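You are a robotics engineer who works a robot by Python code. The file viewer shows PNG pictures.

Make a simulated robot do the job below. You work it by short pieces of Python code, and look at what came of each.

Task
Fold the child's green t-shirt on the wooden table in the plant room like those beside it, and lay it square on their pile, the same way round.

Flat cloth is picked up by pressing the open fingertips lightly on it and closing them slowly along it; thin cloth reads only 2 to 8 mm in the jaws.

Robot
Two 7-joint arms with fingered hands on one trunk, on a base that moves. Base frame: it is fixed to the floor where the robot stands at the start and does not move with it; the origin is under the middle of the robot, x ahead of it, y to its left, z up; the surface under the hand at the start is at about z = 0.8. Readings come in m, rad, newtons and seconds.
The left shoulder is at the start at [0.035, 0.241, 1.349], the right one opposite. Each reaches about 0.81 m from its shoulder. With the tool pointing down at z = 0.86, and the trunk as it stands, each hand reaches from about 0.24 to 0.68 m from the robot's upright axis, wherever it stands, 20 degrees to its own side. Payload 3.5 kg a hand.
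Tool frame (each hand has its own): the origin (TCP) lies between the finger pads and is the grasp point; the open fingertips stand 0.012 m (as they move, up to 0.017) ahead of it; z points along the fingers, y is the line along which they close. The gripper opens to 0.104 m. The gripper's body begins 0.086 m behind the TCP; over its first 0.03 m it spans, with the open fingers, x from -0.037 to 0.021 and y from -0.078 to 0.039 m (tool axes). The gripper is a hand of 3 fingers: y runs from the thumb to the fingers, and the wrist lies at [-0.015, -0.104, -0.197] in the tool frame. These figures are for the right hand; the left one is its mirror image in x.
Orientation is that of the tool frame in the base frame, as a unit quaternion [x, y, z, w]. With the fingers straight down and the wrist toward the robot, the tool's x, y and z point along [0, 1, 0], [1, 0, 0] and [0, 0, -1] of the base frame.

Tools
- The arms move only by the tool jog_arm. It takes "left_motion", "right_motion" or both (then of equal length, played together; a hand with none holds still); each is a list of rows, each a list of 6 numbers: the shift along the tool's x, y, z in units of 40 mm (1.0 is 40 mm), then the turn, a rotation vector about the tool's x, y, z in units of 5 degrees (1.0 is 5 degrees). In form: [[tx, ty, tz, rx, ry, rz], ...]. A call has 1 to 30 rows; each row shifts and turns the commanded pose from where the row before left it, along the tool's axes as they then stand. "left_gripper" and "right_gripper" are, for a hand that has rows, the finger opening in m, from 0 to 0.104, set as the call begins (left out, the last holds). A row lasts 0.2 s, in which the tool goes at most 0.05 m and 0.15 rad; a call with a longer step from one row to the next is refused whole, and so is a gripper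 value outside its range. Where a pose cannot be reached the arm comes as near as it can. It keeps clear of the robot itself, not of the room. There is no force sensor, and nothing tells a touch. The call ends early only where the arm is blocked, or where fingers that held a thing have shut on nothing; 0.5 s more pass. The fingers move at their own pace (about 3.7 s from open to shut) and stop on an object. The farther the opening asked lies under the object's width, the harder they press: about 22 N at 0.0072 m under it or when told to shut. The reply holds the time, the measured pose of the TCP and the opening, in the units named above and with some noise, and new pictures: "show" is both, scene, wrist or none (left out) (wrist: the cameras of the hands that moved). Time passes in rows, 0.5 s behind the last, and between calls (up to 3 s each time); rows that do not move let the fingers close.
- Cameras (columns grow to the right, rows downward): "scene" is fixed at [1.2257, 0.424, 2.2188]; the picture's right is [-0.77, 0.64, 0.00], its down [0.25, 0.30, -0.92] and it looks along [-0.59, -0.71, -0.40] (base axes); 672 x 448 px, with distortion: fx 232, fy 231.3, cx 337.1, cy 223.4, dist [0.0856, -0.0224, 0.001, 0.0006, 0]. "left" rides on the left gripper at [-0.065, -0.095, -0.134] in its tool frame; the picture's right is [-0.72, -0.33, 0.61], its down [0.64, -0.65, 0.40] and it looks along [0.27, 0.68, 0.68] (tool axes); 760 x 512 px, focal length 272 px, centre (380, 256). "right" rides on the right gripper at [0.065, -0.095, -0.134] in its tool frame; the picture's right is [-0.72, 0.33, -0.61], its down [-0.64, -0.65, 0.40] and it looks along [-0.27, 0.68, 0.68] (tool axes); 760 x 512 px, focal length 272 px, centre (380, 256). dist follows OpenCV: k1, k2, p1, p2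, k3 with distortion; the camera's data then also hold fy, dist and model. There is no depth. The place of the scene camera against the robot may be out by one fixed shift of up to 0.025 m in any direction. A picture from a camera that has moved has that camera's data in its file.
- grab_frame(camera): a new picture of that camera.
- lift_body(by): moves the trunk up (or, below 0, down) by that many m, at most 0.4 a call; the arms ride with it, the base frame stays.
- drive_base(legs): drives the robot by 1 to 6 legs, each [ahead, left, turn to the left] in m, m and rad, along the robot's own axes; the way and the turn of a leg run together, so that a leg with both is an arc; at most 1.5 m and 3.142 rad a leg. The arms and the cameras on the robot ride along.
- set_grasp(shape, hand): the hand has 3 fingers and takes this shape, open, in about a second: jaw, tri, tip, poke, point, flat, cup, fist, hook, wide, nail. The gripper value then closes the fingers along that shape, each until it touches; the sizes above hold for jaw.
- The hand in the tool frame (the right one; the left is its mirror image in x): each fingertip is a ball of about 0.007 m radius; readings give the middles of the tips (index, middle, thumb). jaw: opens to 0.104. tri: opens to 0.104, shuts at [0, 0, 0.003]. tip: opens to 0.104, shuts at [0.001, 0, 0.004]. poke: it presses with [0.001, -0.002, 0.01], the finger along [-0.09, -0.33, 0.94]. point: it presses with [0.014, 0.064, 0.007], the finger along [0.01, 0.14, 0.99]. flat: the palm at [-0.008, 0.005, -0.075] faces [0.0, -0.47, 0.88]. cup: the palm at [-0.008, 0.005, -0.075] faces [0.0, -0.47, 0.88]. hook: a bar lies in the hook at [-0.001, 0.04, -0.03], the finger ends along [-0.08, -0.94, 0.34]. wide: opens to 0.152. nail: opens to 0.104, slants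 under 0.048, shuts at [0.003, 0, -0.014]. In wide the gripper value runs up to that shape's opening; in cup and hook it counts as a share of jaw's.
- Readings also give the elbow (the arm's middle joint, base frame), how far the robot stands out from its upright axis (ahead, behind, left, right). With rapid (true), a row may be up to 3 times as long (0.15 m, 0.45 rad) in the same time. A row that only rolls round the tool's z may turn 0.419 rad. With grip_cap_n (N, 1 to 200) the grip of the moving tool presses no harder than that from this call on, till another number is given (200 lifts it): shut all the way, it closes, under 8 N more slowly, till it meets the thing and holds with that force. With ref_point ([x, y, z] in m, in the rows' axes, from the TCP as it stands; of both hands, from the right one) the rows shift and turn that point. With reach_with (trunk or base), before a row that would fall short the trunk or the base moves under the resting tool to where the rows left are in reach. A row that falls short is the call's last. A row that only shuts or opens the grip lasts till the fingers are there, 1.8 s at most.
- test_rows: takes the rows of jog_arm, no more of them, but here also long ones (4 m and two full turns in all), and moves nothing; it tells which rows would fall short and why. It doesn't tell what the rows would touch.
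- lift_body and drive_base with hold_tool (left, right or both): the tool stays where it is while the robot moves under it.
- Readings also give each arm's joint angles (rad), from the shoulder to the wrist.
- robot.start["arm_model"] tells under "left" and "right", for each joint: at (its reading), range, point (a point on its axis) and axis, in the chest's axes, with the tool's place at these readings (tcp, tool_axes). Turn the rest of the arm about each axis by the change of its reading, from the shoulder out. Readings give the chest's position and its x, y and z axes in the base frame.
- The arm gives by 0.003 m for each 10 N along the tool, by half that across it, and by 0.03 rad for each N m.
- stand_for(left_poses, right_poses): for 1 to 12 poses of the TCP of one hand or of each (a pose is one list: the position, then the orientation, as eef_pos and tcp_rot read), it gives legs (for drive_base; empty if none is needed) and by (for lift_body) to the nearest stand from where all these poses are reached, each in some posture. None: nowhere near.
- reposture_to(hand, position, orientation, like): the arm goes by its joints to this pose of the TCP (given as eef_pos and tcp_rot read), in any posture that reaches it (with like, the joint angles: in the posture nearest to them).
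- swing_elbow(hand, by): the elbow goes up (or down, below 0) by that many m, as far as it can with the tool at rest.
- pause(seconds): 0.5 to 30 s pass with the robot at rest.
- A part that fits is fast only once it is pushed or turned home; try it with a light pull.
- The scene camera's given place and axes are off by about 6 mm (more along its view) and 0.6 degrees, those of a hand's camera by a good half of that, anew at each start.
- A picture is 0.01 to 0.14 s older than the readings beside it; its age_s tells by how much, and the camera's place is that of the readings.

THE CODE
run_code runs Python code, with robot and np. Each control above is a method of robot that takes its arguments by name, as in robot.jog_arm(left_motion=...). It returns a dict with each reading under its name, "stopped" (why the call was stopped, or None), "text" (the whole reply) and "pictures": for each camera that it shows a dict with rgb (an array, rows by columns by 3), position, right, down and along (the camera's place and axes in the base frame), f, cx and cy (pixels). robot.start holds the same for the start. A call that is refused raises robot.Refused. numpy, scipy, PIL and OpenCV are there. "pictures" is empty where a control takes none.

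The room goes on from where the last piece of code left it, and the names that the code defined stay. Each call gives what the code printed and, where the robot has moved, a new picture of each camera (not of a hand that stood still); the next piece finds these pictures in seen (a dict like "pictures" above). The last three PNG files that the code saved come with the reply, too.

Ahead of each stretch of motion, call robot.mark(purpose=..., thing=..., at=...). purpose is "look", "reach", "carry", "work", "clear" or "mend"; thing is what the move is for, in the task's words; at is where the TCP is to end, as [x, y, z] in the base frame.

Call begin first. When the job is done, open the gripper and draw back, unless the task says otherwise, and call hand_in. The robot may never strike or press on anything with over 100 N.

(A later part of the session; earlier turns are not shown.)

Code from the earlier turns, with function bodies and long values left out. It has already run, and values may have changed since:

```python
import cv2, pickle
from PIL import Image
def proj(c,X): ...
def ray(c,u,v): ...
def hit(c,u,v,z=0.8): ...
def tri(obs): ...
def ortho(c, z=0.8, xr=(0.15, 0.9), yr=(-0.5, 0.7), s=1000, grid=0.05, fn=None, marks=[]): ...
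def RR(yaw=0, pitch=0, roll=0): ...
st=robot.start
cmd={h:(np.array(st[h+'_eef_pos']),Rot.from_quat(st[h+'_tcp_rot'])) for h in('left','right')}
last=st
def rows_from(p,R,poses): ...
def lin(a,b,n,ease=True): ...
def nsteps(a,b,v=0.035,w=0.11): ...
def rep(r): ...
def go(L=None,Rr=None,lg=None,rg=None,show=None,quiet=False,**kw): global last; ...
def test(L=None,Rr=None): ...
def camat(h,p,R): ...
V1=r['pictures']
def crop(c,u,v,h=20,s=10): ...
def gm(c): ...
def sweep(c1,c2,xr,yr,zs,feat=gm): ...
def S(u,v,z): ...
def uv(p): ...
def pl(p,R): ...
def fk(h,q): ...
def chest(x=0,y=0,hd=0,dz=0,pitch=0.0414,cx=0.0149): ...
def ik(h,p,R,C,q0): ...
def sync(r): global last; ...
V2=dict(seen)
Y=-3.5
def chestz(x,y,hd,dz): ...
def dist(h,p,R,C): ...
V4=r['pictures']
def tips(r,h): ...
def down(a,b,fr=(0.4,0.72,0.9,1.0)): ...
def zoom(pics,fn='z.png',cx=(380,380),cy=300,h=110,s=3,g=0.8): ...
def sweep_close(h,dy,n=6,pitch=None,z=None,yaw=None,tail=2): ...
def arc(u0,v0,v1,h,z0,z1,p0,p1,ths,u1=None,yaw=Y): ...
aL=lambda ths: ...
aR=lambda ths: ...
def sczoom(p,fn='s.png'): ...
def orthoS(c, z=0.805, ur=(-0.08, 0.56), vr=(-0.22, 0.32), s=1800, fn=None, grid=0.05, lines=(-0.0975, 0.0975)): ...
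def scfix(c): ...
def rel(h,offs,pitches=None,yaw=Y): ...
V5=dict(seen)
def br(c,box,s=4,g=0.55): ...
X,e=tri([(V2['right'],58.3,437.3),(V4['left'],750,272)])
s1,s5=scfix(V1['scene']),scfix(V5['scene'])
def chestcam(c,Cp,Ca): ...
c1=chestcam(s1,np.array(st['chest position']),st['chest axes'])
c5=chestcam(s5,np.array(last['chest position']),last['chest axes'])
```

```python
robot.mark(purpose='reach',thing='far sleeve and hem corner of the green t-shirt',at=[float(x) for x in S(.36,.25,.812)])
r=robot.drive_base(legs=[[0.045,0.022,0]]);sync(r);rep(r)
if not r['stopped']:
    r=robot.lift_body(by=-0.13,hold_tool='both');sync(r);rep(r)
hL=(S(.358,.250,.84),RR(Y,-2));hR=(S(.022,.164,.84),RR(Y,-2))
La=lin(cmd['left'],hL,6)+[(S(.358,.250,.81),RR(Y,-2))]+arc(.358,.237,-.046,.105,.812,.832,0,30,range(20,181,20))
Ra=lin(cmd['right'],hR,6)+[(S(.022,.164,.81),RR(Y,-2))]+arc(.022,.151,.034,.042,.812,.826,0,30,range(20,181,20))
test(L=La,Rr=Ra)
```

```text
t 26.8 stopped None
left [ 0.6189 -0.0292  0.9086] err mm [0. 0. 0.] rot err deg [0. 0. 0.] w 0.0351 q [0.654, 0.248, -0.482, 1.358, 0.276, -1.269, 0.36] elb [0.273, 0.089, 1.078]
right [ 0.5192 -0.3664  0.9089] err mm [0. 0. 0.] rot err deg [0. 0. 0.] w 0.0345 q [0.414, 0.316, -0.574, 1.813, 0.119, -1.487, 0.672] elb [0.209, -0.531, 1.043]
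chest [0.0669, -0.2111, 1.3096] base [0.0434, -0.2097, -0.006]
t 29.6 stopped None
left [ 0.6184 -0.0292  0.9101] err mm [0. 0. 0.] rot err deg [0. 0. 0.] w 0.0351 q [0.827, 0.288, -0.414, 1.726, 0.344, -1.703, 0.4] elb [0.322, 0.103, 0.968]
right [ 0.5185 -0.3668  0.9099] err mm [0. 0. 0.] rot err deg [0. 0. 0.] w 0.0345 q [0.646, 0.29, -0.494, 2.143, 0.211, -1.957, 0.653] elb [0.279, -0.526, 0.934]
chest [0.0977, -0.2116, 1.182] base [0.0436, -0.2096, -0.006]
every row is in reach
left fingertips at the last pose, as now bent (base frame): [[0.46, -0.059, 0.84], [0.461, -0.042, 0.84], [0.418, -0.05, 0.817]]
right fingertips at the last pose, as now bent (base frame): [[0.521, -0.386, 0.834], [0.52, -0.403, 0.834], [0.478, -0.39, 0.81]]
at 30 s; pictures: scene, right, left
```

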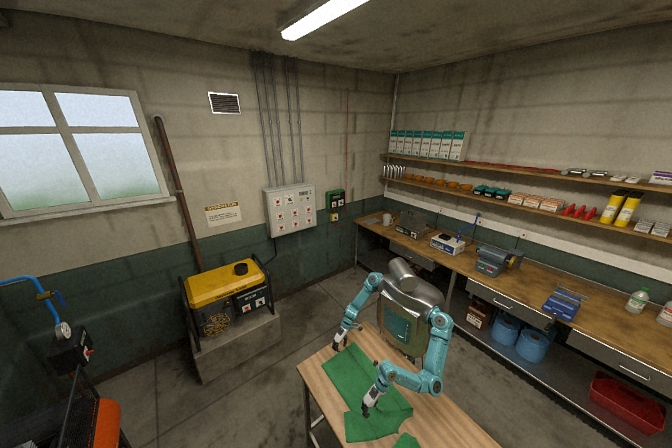

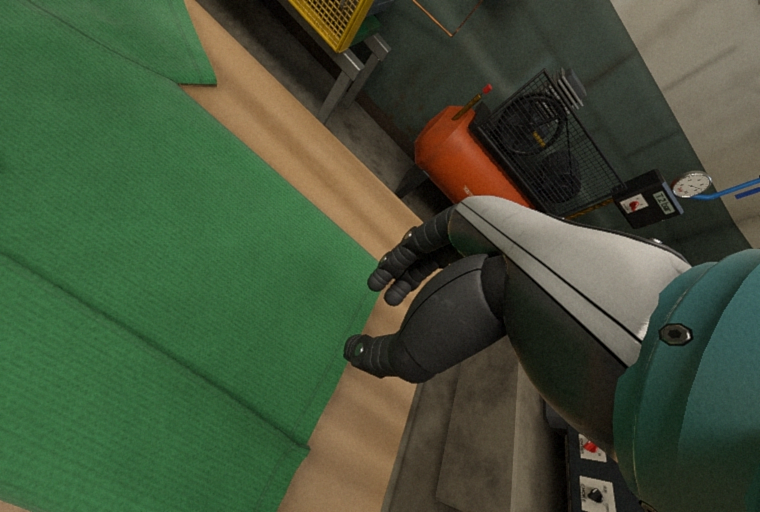

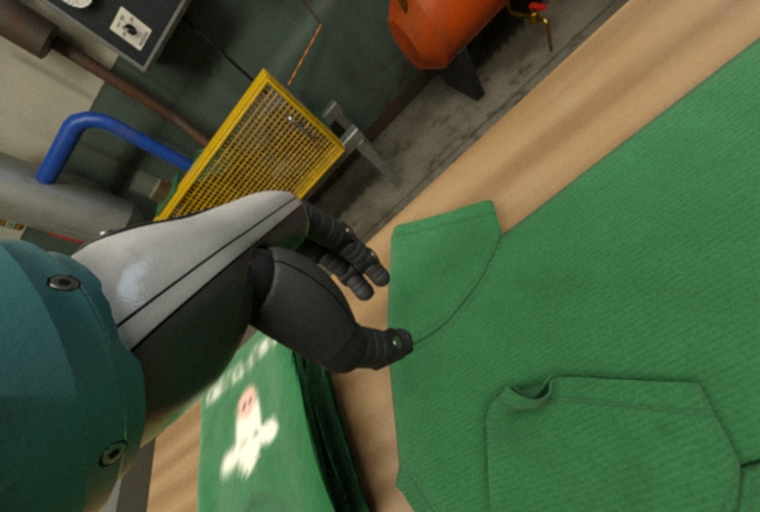

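```python
hL=(S(.358,.258,.835),RR(Y,-1));hR=(S(.022,.166,.835),RR(Y,-1))
r=go(L=lin(cmd['left'],hL,7),Rr=lin(cmd['right'],hR,7),lg=0.029,rg=0.029,show='wrist')
V6=r['pictures']
ortho(V6['left'],z=0.805,xr=(0.62,0.84),yr=(-0.19,0.05),s=3500,grid=0.02,fn='a.png',marks=tips(r,'left'))
ortho(V6['right'],z=0.805,xr=(0.52,0.74),yr=(-0.5,-0.26),s=3500,grid=0.02,fn='b.png',marks=tips(r,'right'));
```

```text
t 31.4 stopped None
left [ 0.7415 -0.0699  0.8343] err mm [-0.4 -0.5 -0.7] rot err deg [0.1 0.2 0.1] w 0.0275 q [1.093, 0.084, -0.555, 0.887, 0.293, -1.121, 0.34] elb [0.377, 0.039, 1.019]
right [ 0.6292 -0.3991  0.835 ] err mm [-0.3  0.1  0. ] rot err deg [0.1 0.1 0. ] w 0.0293 q [0.702, 0.298, -0.475, 1.648, 0.201, -1.463, 0.532] elb [0.293, -0.528, 0.941]
chest [0.0982, -0.2115, 1.1796] base [0.0435, -0.2096, -0.006]
at 31 s; pictures: scene, right, left, a.png, b.png
```

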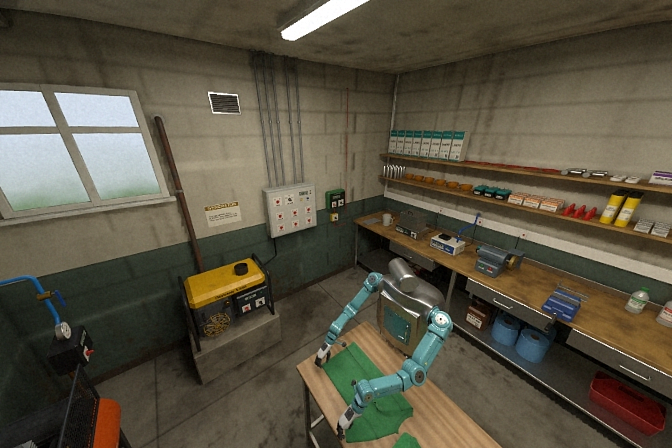

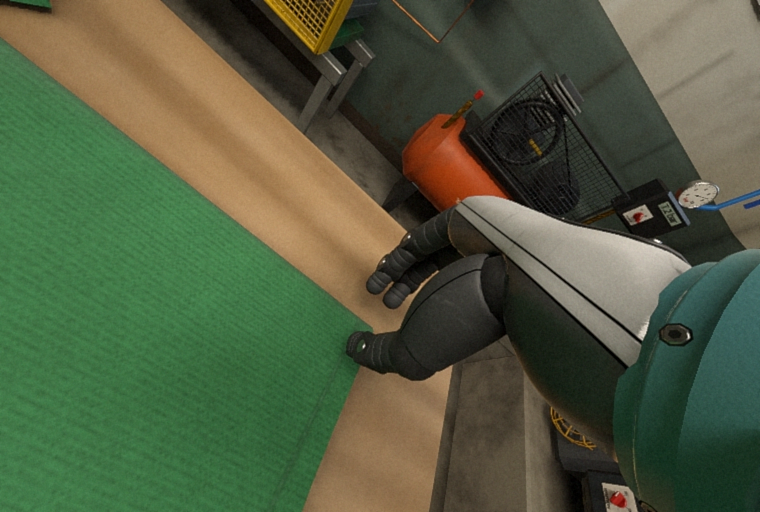

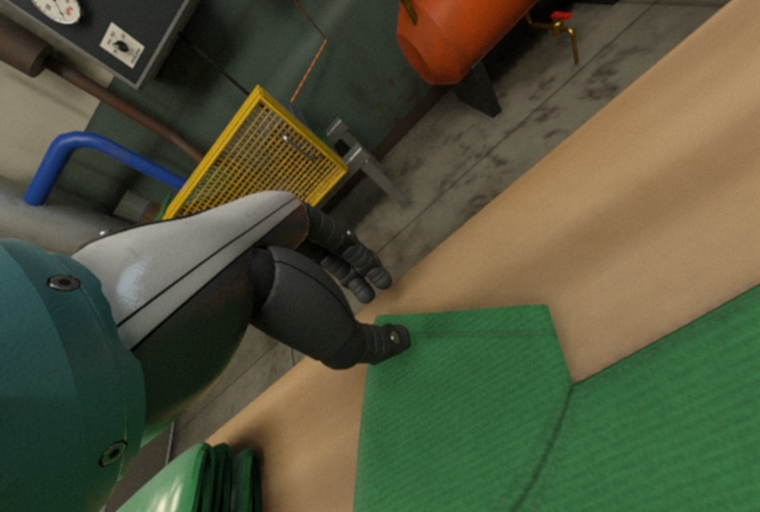

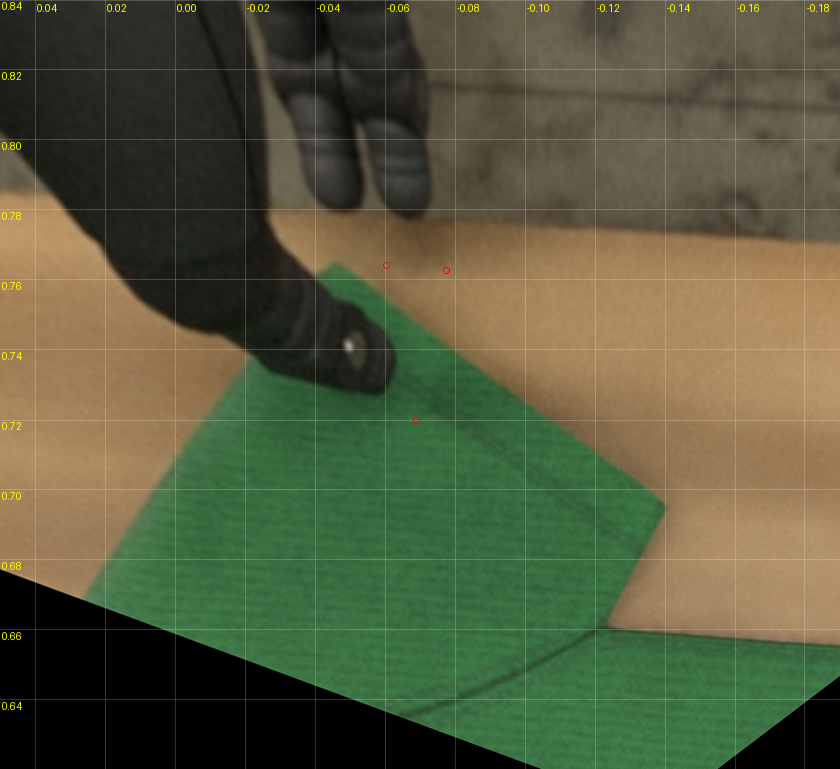

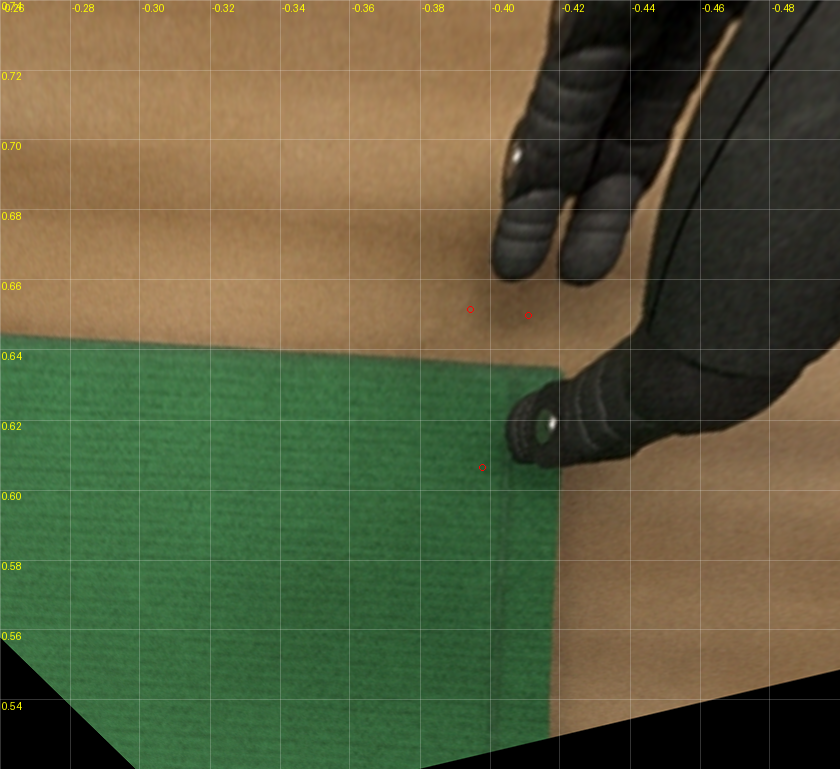

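```python
gL=(np.array([0.7405,-0.069,0.8102]),RR(Y,0));gR=(np.array([0.6275,-0.399,0.8098]),RR(Y,0))
r=go(L=down(cmd['left'],gL),Rr=down(cmd['right'],gR))
r=go(L=sweep_close('left',-0.011,n=5),Rr=sweep_close('right',-0.011,n=5),lg=0,rg=0,show='wrist')
print(r['left_fingertips'],r['right_fingertips']);zoom(r['pictures'])
```

```text
t 32.6 stopped None
left [ 0.7405 -0.0693  0.8126] err mm [ 0.  -0.3  2.4] rot err deg [0.2 0.1 0.1] w 0.0278 q [1.059, 0.08, -0.562, 0.859, 0.272, -1.045, 0.347] elb [0.372, 0.037, 1.011]
right [ 0.6273 -0.3986  0.8122] err mm [-0.2  0.4  2.4] rot err deg [ 0.2 -0.   0. ] w 0.0299 q [0.656, 0.298, -0.483, 1.627, 0.169, -1.381, 0.546] elb [0.281, -0.528, 0.933]
chest [0.0974, -0.2116, 1.1798] base [0.0435, -0.2096, -0.006]
t 34.5 stopped None
left [ 0.7294 -0.0693  0.8129] err mm [-0.1 -1.   2.7] rot err deg [ 0.2 -0.1  0. ] w 0.0 q [1.011, 0.106, -0.562, 0.967, 0.262, -1.093, 0.37] elb [0.363, 0.045, 0.999]
right [ 0.6169 -0.3982  0.813 ] err mm [0.4 0.1 3.2] rot err deg [ 0.2 -0.1  0. ] w 0.0 q [0.627, 0.309, -0.482, 1.679, 0.162, -1.4, 0.557] elb [0.274, -0.531, 0.929]
chest [0.0974, -0.2117, 1.1797] base [0.0435, -0.2096, -0.006]
[[-0.0058, 0.0022, 0.0037], [0.0111, 0.0007, 0.0043], [0.0012, -0.0072, 0.0022]] [[0.0069, 0.0035, 0.0042], [-0.0096, 0.0028, 0.0056], [0.0, -0.0112, 0.0041]]
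at 35 s; pictures: scene, right, left, z.png
```

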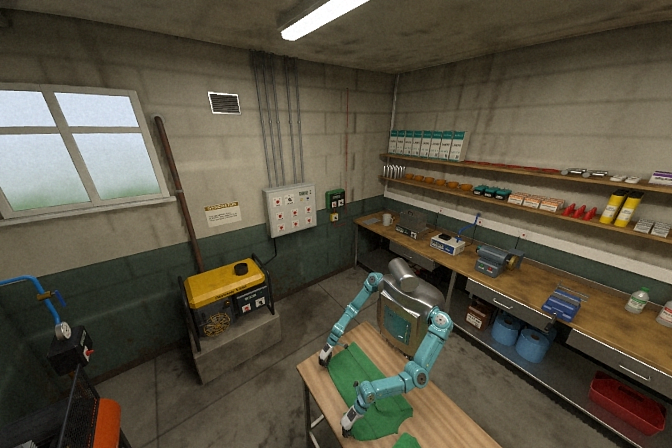

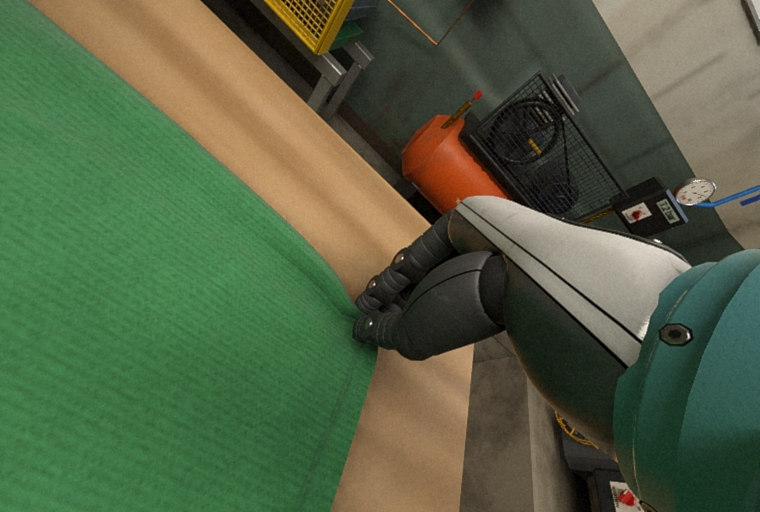

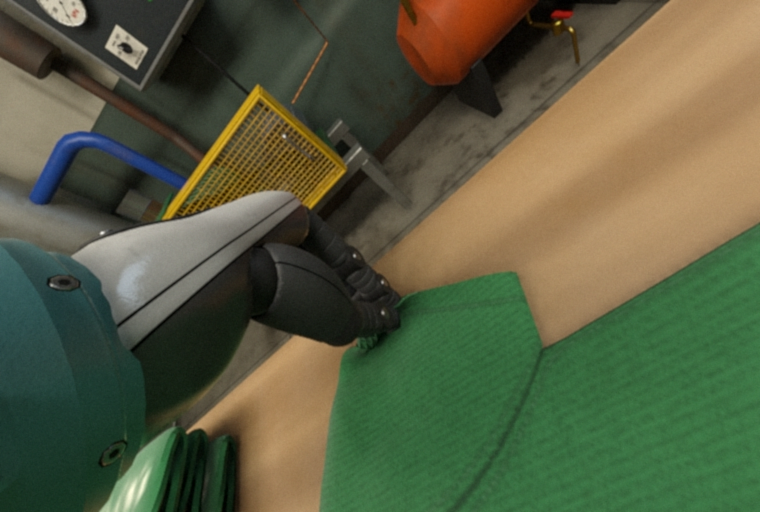

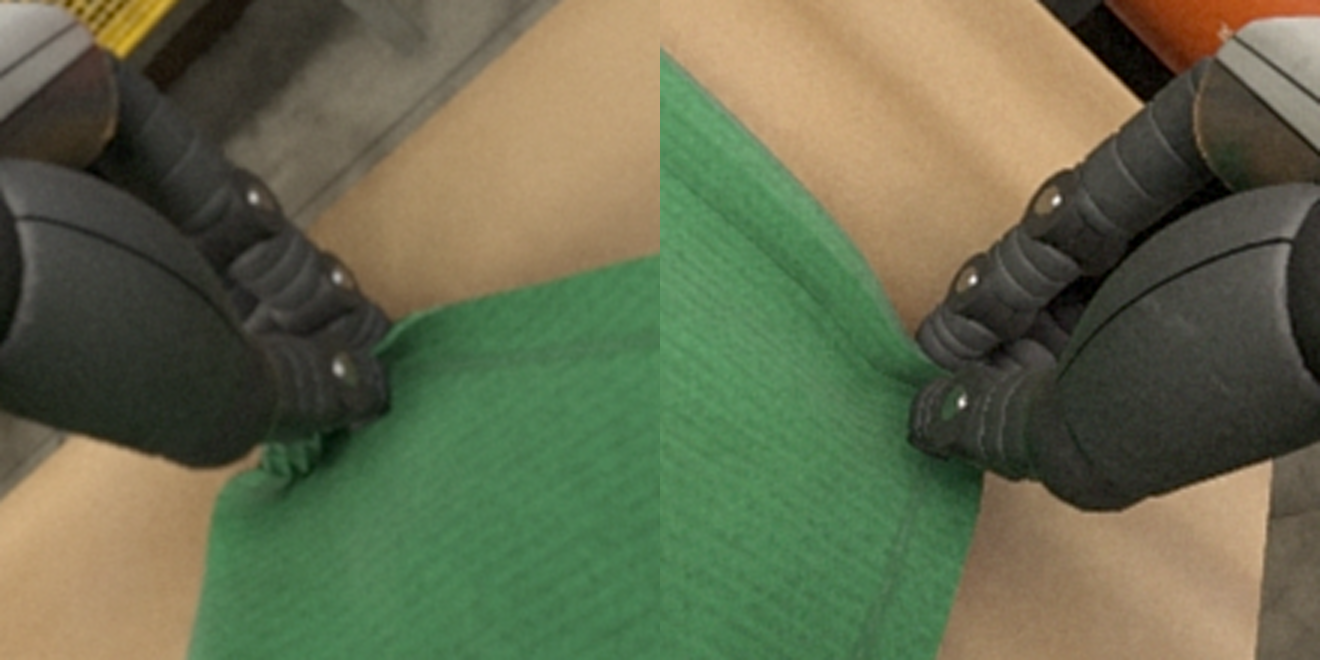

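```python
uL,vL=uv(cmd['left'][0]);uR,vR=uv(cmd['right'][0]);print(uL,vL,uR,vR)
aL=lambda ths:arc(uL,vL,0.194-vL,0.108,0.812,0.831,0,30,ths)
aR=lambda ths:arc(uR,vR,0.192-vR,0.040,0.812,0.824,0,30,ths)
robot.mark(purpose='work',thing='fold the far side of the green t-shirt in',at=[float(x) for x in aL([180])[0][0]])
ths=[5,12,21,31,41,51,60]
r=go(L=aL(ths),Rr=aR(ths),show='both')
zoom(r['pictures'])
```

```text
0.3583 0.2456 0.0221 0.153
t 37.2 stopped None
left [ 0.6555 -0.0642  0.9096] err mm [ 0.1 -0.4 -0.7] rot err deg [-0.1  0.2  0.1] w 0.0 q [0.813, 0.312, -0.56, 1.744, 0.215, -1.422, 0.545] elb [0.317, 0.107, 0.962]
right [ 0.5876 -0.3966  0.8495] err mm [-0.5 -0.1 -0.1] rot err deg [-0.   0.1  0.1] w 0.0 q [0.492, 0.37, -0.482, 1.974, 0.037, -1.408, 0.627] elb [0.238, -0.549, 0.916]
chest [0.0984, -0.2116, 1.1796] base [0.0436, -0.2096, -0.006]
at 37 s; pictures: scene, right, left, z.png
```

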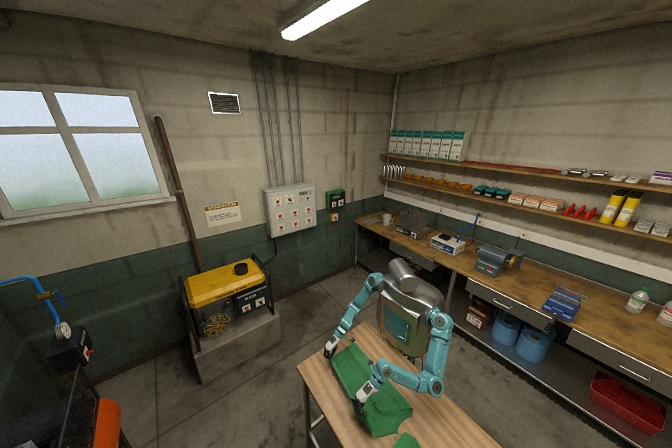

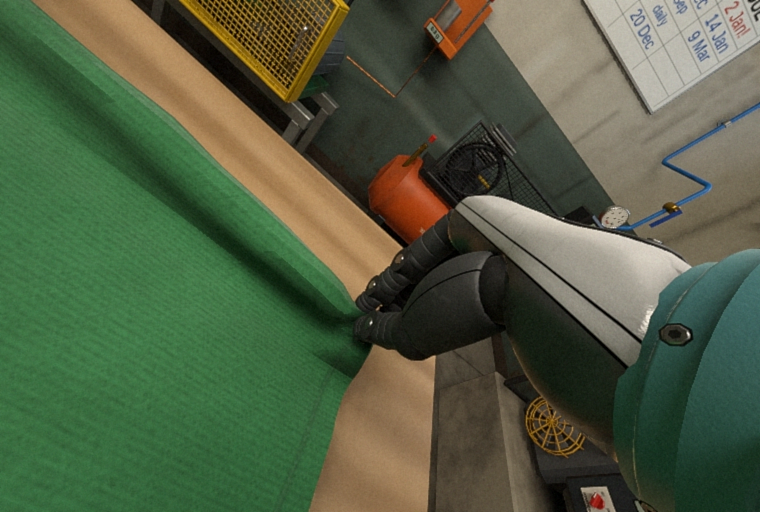

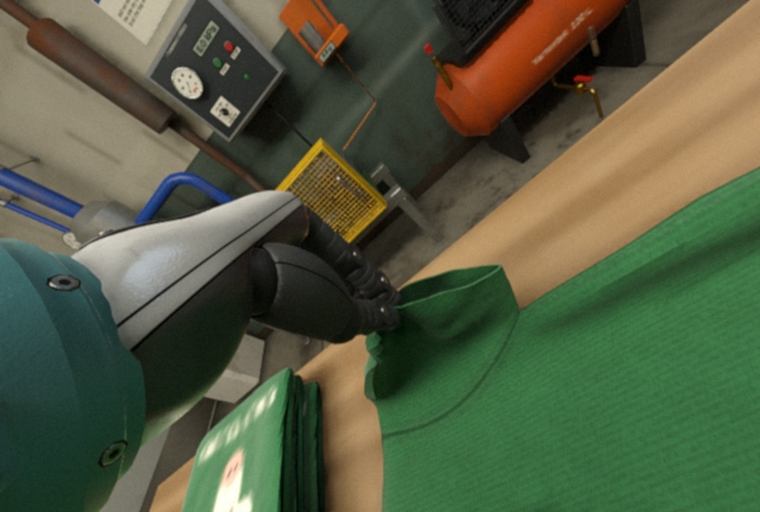

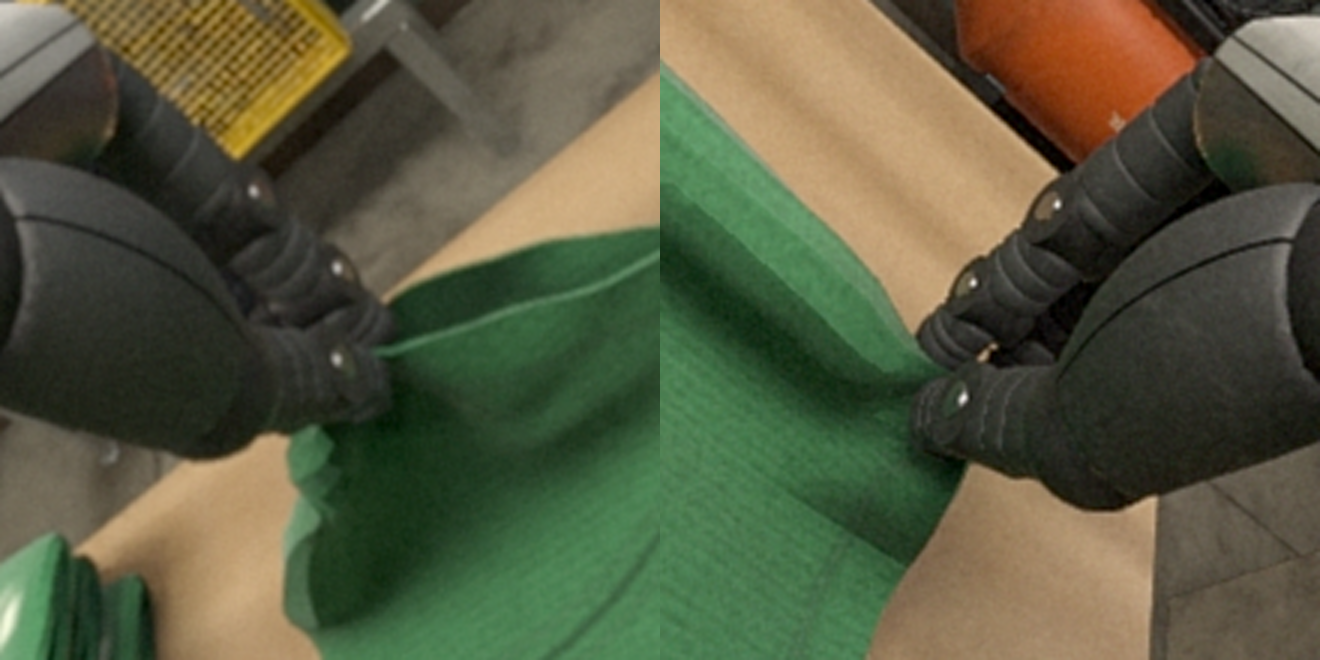

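```python
ths=[68,78,89,100,111,122,133,144,154,163,170]
r=go(L=aL(ths),Rr=aR(ths),show='both')
zoom(r['pictures'])
orthoS(scfix(r['pictures']['scene']),fn='a.png',vr=(-0.16,0.2))
orthoS(r['pictures']['left'],z=0.81,fn='b.png',vr=(-0.16,0.2));
```

```text
t 39.3 stopped None
left [ 0.4749 -0.0539  0.9008] err mm [39.8 -3.5 51.2] rot err deg [0.3 5.7 0. ] w 0.0 q [0.23, 0.574, -0.637, 2.508, -0.204, -1.421, 0.798] elb [0.163, 0.178, 0.918]
right [ 0.5136 -0.3919  0.8455] err mm [10.  -0.5 14.6] rot err deg [0.3 4.3 0.1] w 0.0 q [0.134, 0.466, -0.548, 2.267, -0.346, -1.206, 0.82] elb [0.138, -0.574, 0.901]
chest [0.0982, -0.2116, 1.1802] base [0.0436, -0.2096, -0.006]
at 40 s; pictures: scene, right, left, z.png, a.png, b.png
```

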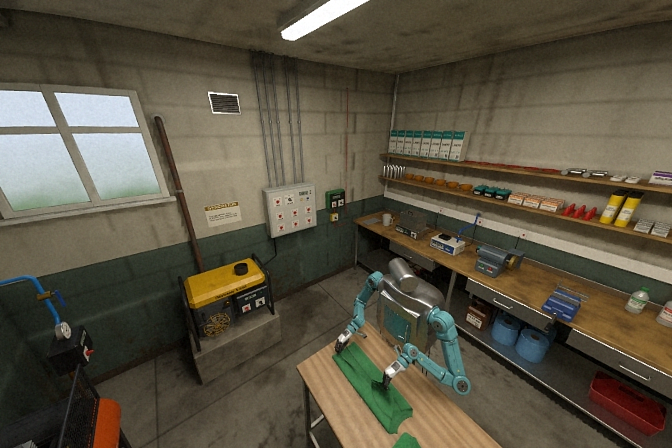

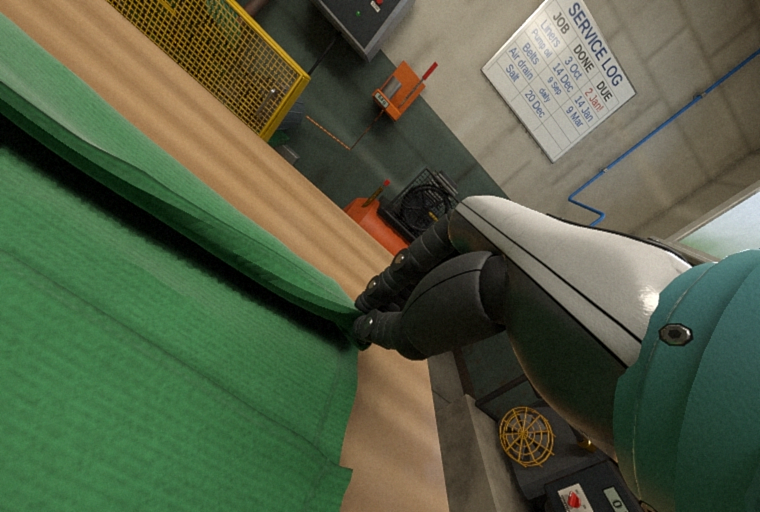

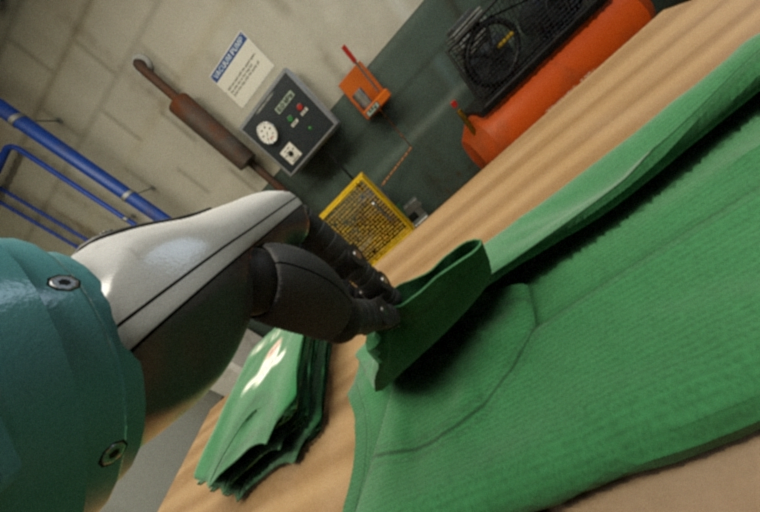

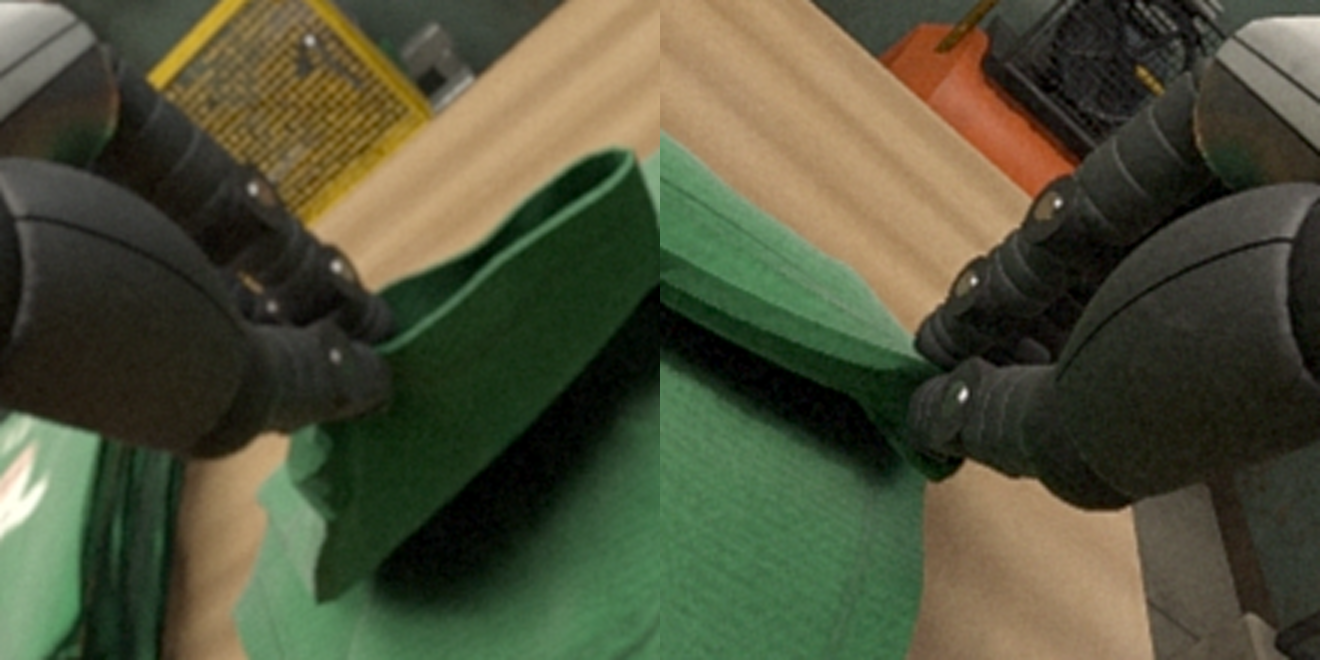

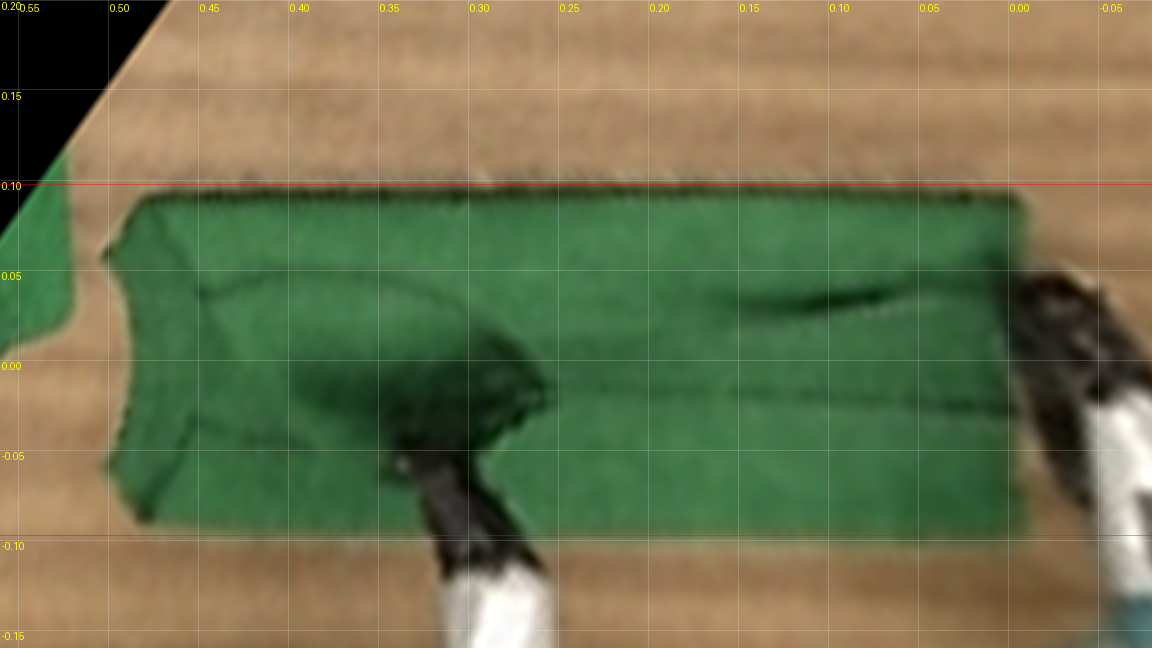

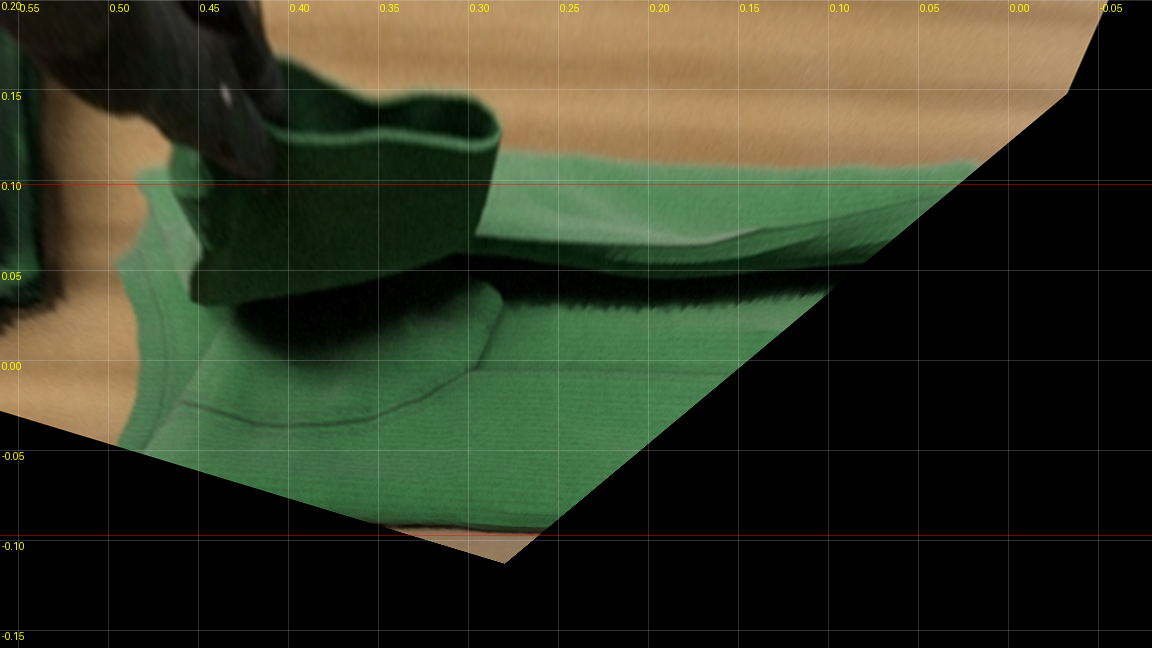

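```python
print(r['text'])
sync(r)
eL=(S(uL,-0.048,0.832),RR(Y,30));eR=(S(uR,0.041,0.824),RR(Y,30))
C=(np.array(r['chest position']),np.array(r['chest axes']).T)
La=lin(cmd['left'],eL,6);Ra=lin(cmd['right'],eR,6)
print([round(dist('left',p,R,C),3) for p,R in La])
test(L=La,Rr=Ra)
```

```text
time: 39.3
left_eef_pos: [0.4749, -0.0539, 0.9008]
left_tcp_rot: [0.714, 0.672, 0.134, 0.143]
left_gripper_width: 0.0
left_shape: jaw
left_fingertips: [[-0.006, 0.0031, 0.0038], [0.0122, 0.0006, 0.0029], [0.0008, -0.0057, 0.0029]]
left_joint angles: [0.23, 0.574, -0.637, 2.508, -0.204, -1.421, 0.798]
left_elbow: [0.163, 0.178, 0.918]
left hand out of reach, approached as far as the arm can: row 8 (row 8: joint 4 at its end (1 is at the shoulder); short by 0.017 m and 0.017 rad)
right_eef_pos: [0.5136, -0.3919, 0.8455]
right_tcp_rot: [0.712, 0.671, 0.143, 0.151]
right_gripper_width: 0.0
right_shape: jaw
right_fingertips: [[0.0069, 0.0035, 0.0042], [-0.0093, 0.0031, 0.0051], [0.0, -0.0112, 0.0041]]
right_joint angles: [0.134, 0.466, -0.548, 2.267, -0.346, -1.206, 0.82]
right_elbow: [0.138, -0.574, 0.901]
left joints allow a turn about the tool's z of: [5.411, -1.222]
right joints allow a turn about the tool's z of: [0.873, -5.411]
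trunk travel left (down, up): [-0.274, 0.48]
robot x, y, heading: [0.0436, -0.2096, -0.006]
stands out: [0.5, 0.24, 0.46, 0.43]
chest position: [0.0982, -0.2116, 1.1802]
chest axes: [[0.9888, -0.0013, -0.149], [0.0013, 1.0, -0.0001], [0.149, -0.0001, 0.9888]]
[np.float64(0.238), np.float64(0.241), np.float64(0.246), np.float64(0.253), np.float64(0.261), np.float64(0.267)]
every row is in reach
left fingertips at the last pose, as now bent (base frame): [[0.441, -0.057, 0.831], [0.439, -0.038, 0.83], [0.433, -0.049, 0.827]]
right fingertips at the last pose, as now bent (base frame): [[0.51, -0.385, 0.822], [0.509, -0.401, 0.821], [0.497, -0.391, 0.815]]
at 40 s; pictures: scene
```

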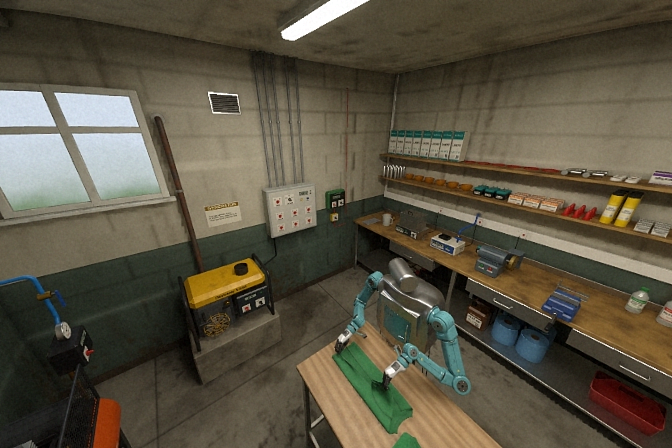

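```python
r=go(L=La,Rr=Ra,show='both')
zoom(r['pictures'])
orthoS(scfix(r['pictures']['scene']),fn='a.png',vr=(-0.16,0.2));
```

```text
t 41.7 stopped None
left [ 0.4367 -0.0508  0.8326] err mm [ 0.2 -0.4  0.6] rot err deg [ 0.1 -0.   0.1] w 0.0 q [-0.105, 0.642, -0.698, 2.395, -0.668, -1.037, 1.066] elb [0.076, 0.195, 0.927]
right [ 0.505  -0.3913  0.8239] err mm [ 0.2  0.1 -0.1] rot err deg [ 0.1 -0.  -0.2] w 0.0 q [0.01, 0.457, -0.559, 2.213, -0.569, -1.014, 0.946] elb [0.103, -0.572, 0.899]
chest [0.0983, -0.2118, 1.1798] base [0.0436, -0.2096, -0.006]
at 42 s; pictures: scene, right, left, z.png, a.png
```

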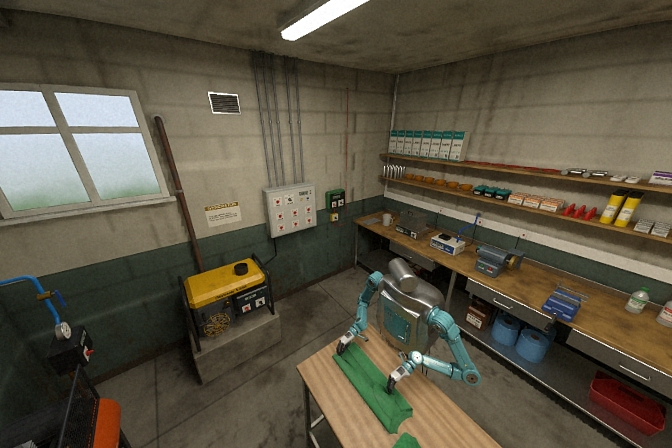

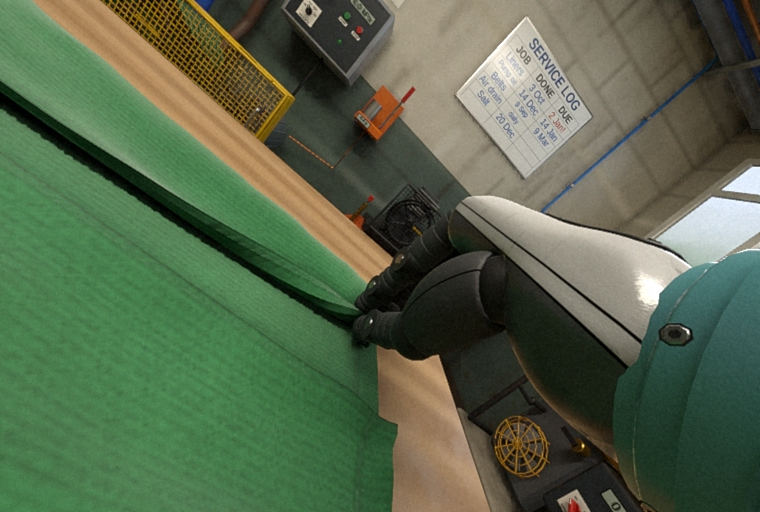

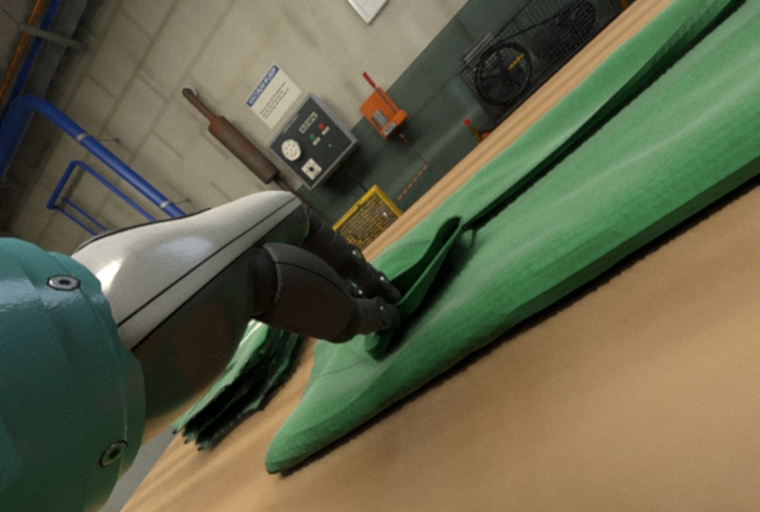

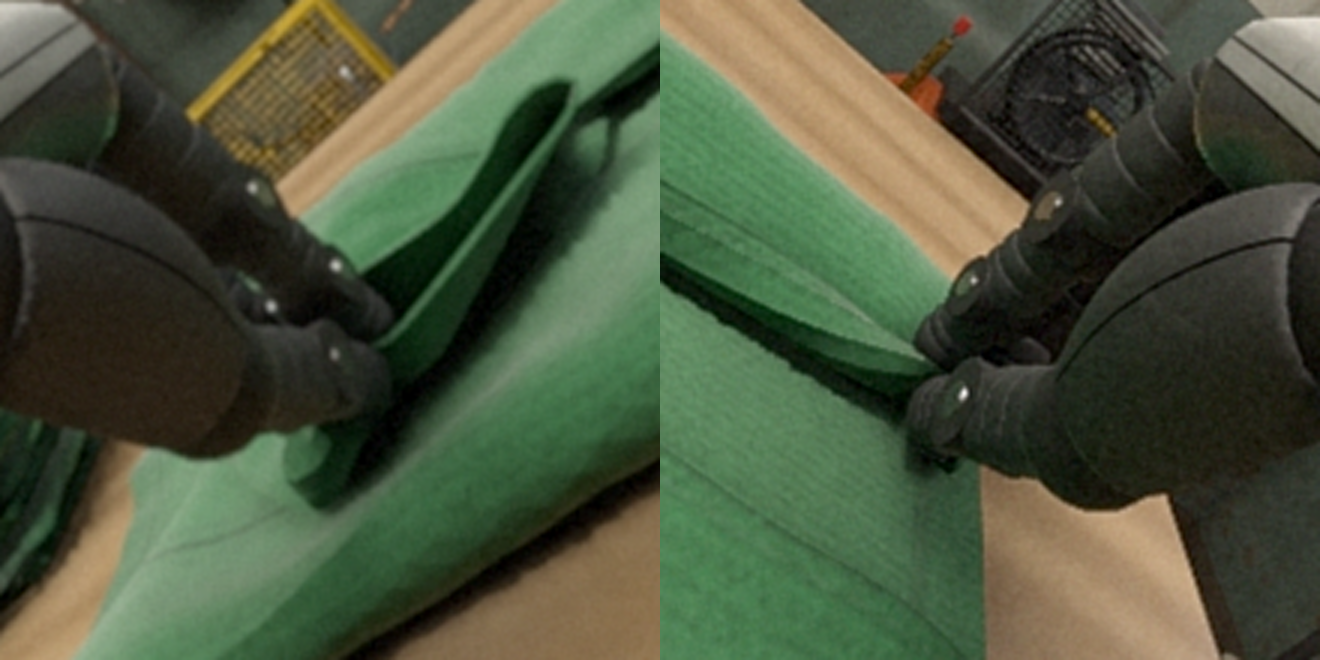

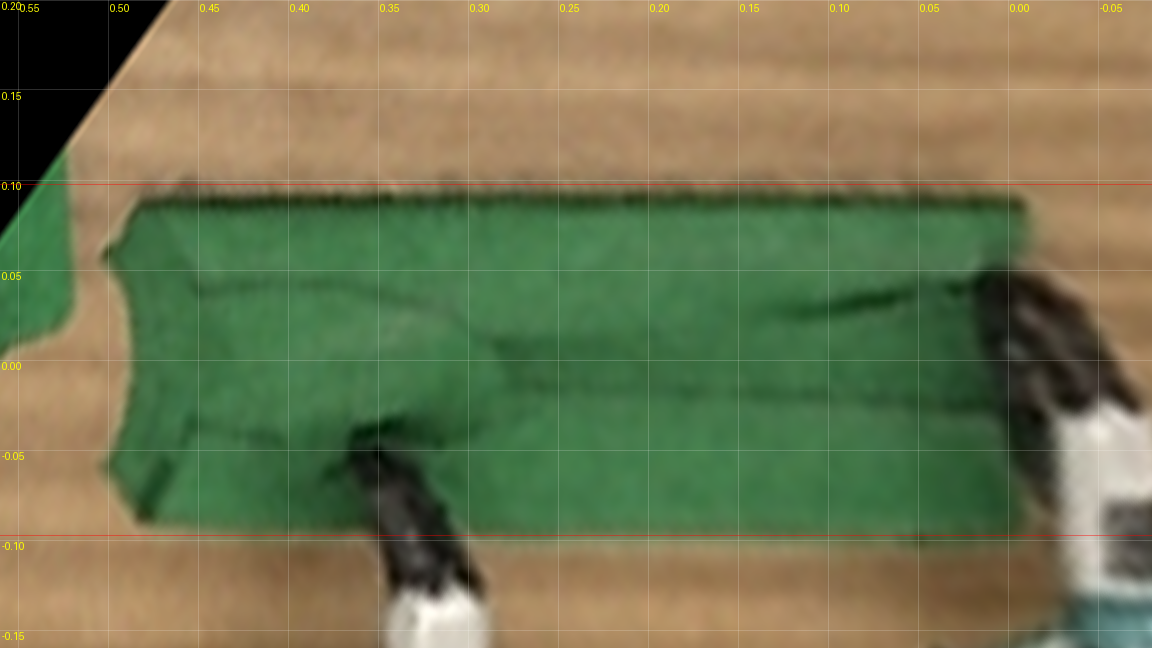

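```python
def curC(r=None):
    r=r or last
    return (np.array(r['chest position']),np.array(r['chest axes']).T)
def ikpath(h,path,C,q0,pr=True):
    out=[]
    for p,R in path:
        q,e,el=ik(h,p,R,C,np.array(q0));q0=q;out.append(q)
        if pr:print(h[0],np.round(p,3),'e %.3f d %.3f'%(e,dist(h,p,R,C)),np.round(q,2),'elb',np.round(el,2))
    return out
C=curC()
yL,yR=-85,80
ths=list(range(0,181,30))
def harc(v,u0,u1,h,z0,z1,yaw,p0,p1,ths):
    o=[]
    for th in ths:
        t=np.radians(th);s=(1-np.cos(t))/2
        o.append((S(u0+(u1-u0)*s,v,z0+(z1-z0)*s+h*np.sin(t)),RR(yaw,p0+(p1-p0)*th/180)))
    return o
ikpath('left',harc(0.062,0.02,0.47,0.15,0.812,0.84,yL,0,20,ths),C,last['left_joint angles'])
ikpath('right',harc(-0.068,0.02,0.47,0.15,0.812,0.84,yR,0,-20,ths),C,last['right_joint angles']);
```

```text
l [ 0.526 -0.395  0.812] e 0.000 d 0.548 [ 0.93 -0.38 -0.68  0.9   0.67 -1.23 -0.76] elb [ 0.33 -0.1   1.  ]
l [ 0.527 -0.365  0.889] e 0.000 d 0.508 [ 0.92 -0.29 -0.62  1.23  0.72 -1.45 -0.66] elb [ 0.33 -0.07  0.99]
l [ 0.532 -0.283  0.949] e 0.000 d 0.459 [ 0.92 -0.12 -0.48  1.53  0.86 -1.66 -0.62] elb [ 0.34 -0.02  0.98]
l [ 0.539 -0.17   0.976] e 0.000 d 0.429 [ 0.89  0.08 -0.27  1.69  1.07 -1.82 -0.69] elb [0.34 0.04 0.97]
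l [ 0.546 -0.058  0.963] e 0.000 d 0.437 [ 0.82  0.26 -0.06  1.65  1.24 -1.89 -0.88] elb [0.32 0.1  0.97]
l [0.551 0.024 0.913] e 0.000 d 0.472 [ 0.74  0.38  0.07  1.45  1.32 -1.89 -1.17] elb [0.3  0.14 0.96]
l [0.553 0.054 0.84 ] e 0.000 d 0.511 [ 0.69  0.4   0.09  1.2   1.33 -1.81 -1.46] elb [0.29 0.15 0.95]
r [ 0.396 -0.387  0.812] e 0.000 d 0.324 [ 0.28  0.8  -0.44  2.16  1.2  -1.3  -0.68] elb [ 0.17 -0.66  0.96]
r [ 0.398 -0.357  0.889] e 0.000 d 0.291 [ 0.54  0.71 -0.5   2.3   1.21 -1.55 -0.39] elb [ 0.23 -0.64  0.97]
r [ 0.403 -0.275  0.949] e 0.000 d 0.302 [ 0.86  0.4  -0.69  2.25  1.14 -1.8  -0.08] elb [ 0.32 -0.55  0.98]
r [ 0.41  -0.162  0.976] e 0.000 d 0.368 [ 1.07  0.04 -0.88  1.98  1.   -1.86  0.06] elb [ 0.37 -0.44  1.01]
r [ 0.416 -0.05   0.963] e 0.000 d 0.460 [ 1.17 -0.28 -1.02  1.53  0.88 -1.73  0.04] elb [ 0.37 -0.35  1.04]
r [0.421 0.032 0.913] e 0.011 d 0.540 [ 1.57 -0.38 -1.57  1.14  1.36 -1.15  0.15] elb [ 0.38 -0.31  1.14]
r [0.423 0.062 0.84 ] e 0.033 d 0.588 [ 1.34 -0.38 -1.57  1.09  1.14 -1.07  0.11] elb [ 0.37 -0.31  1.08]
at 42 s; pictures: none, as the robot has not moved
```

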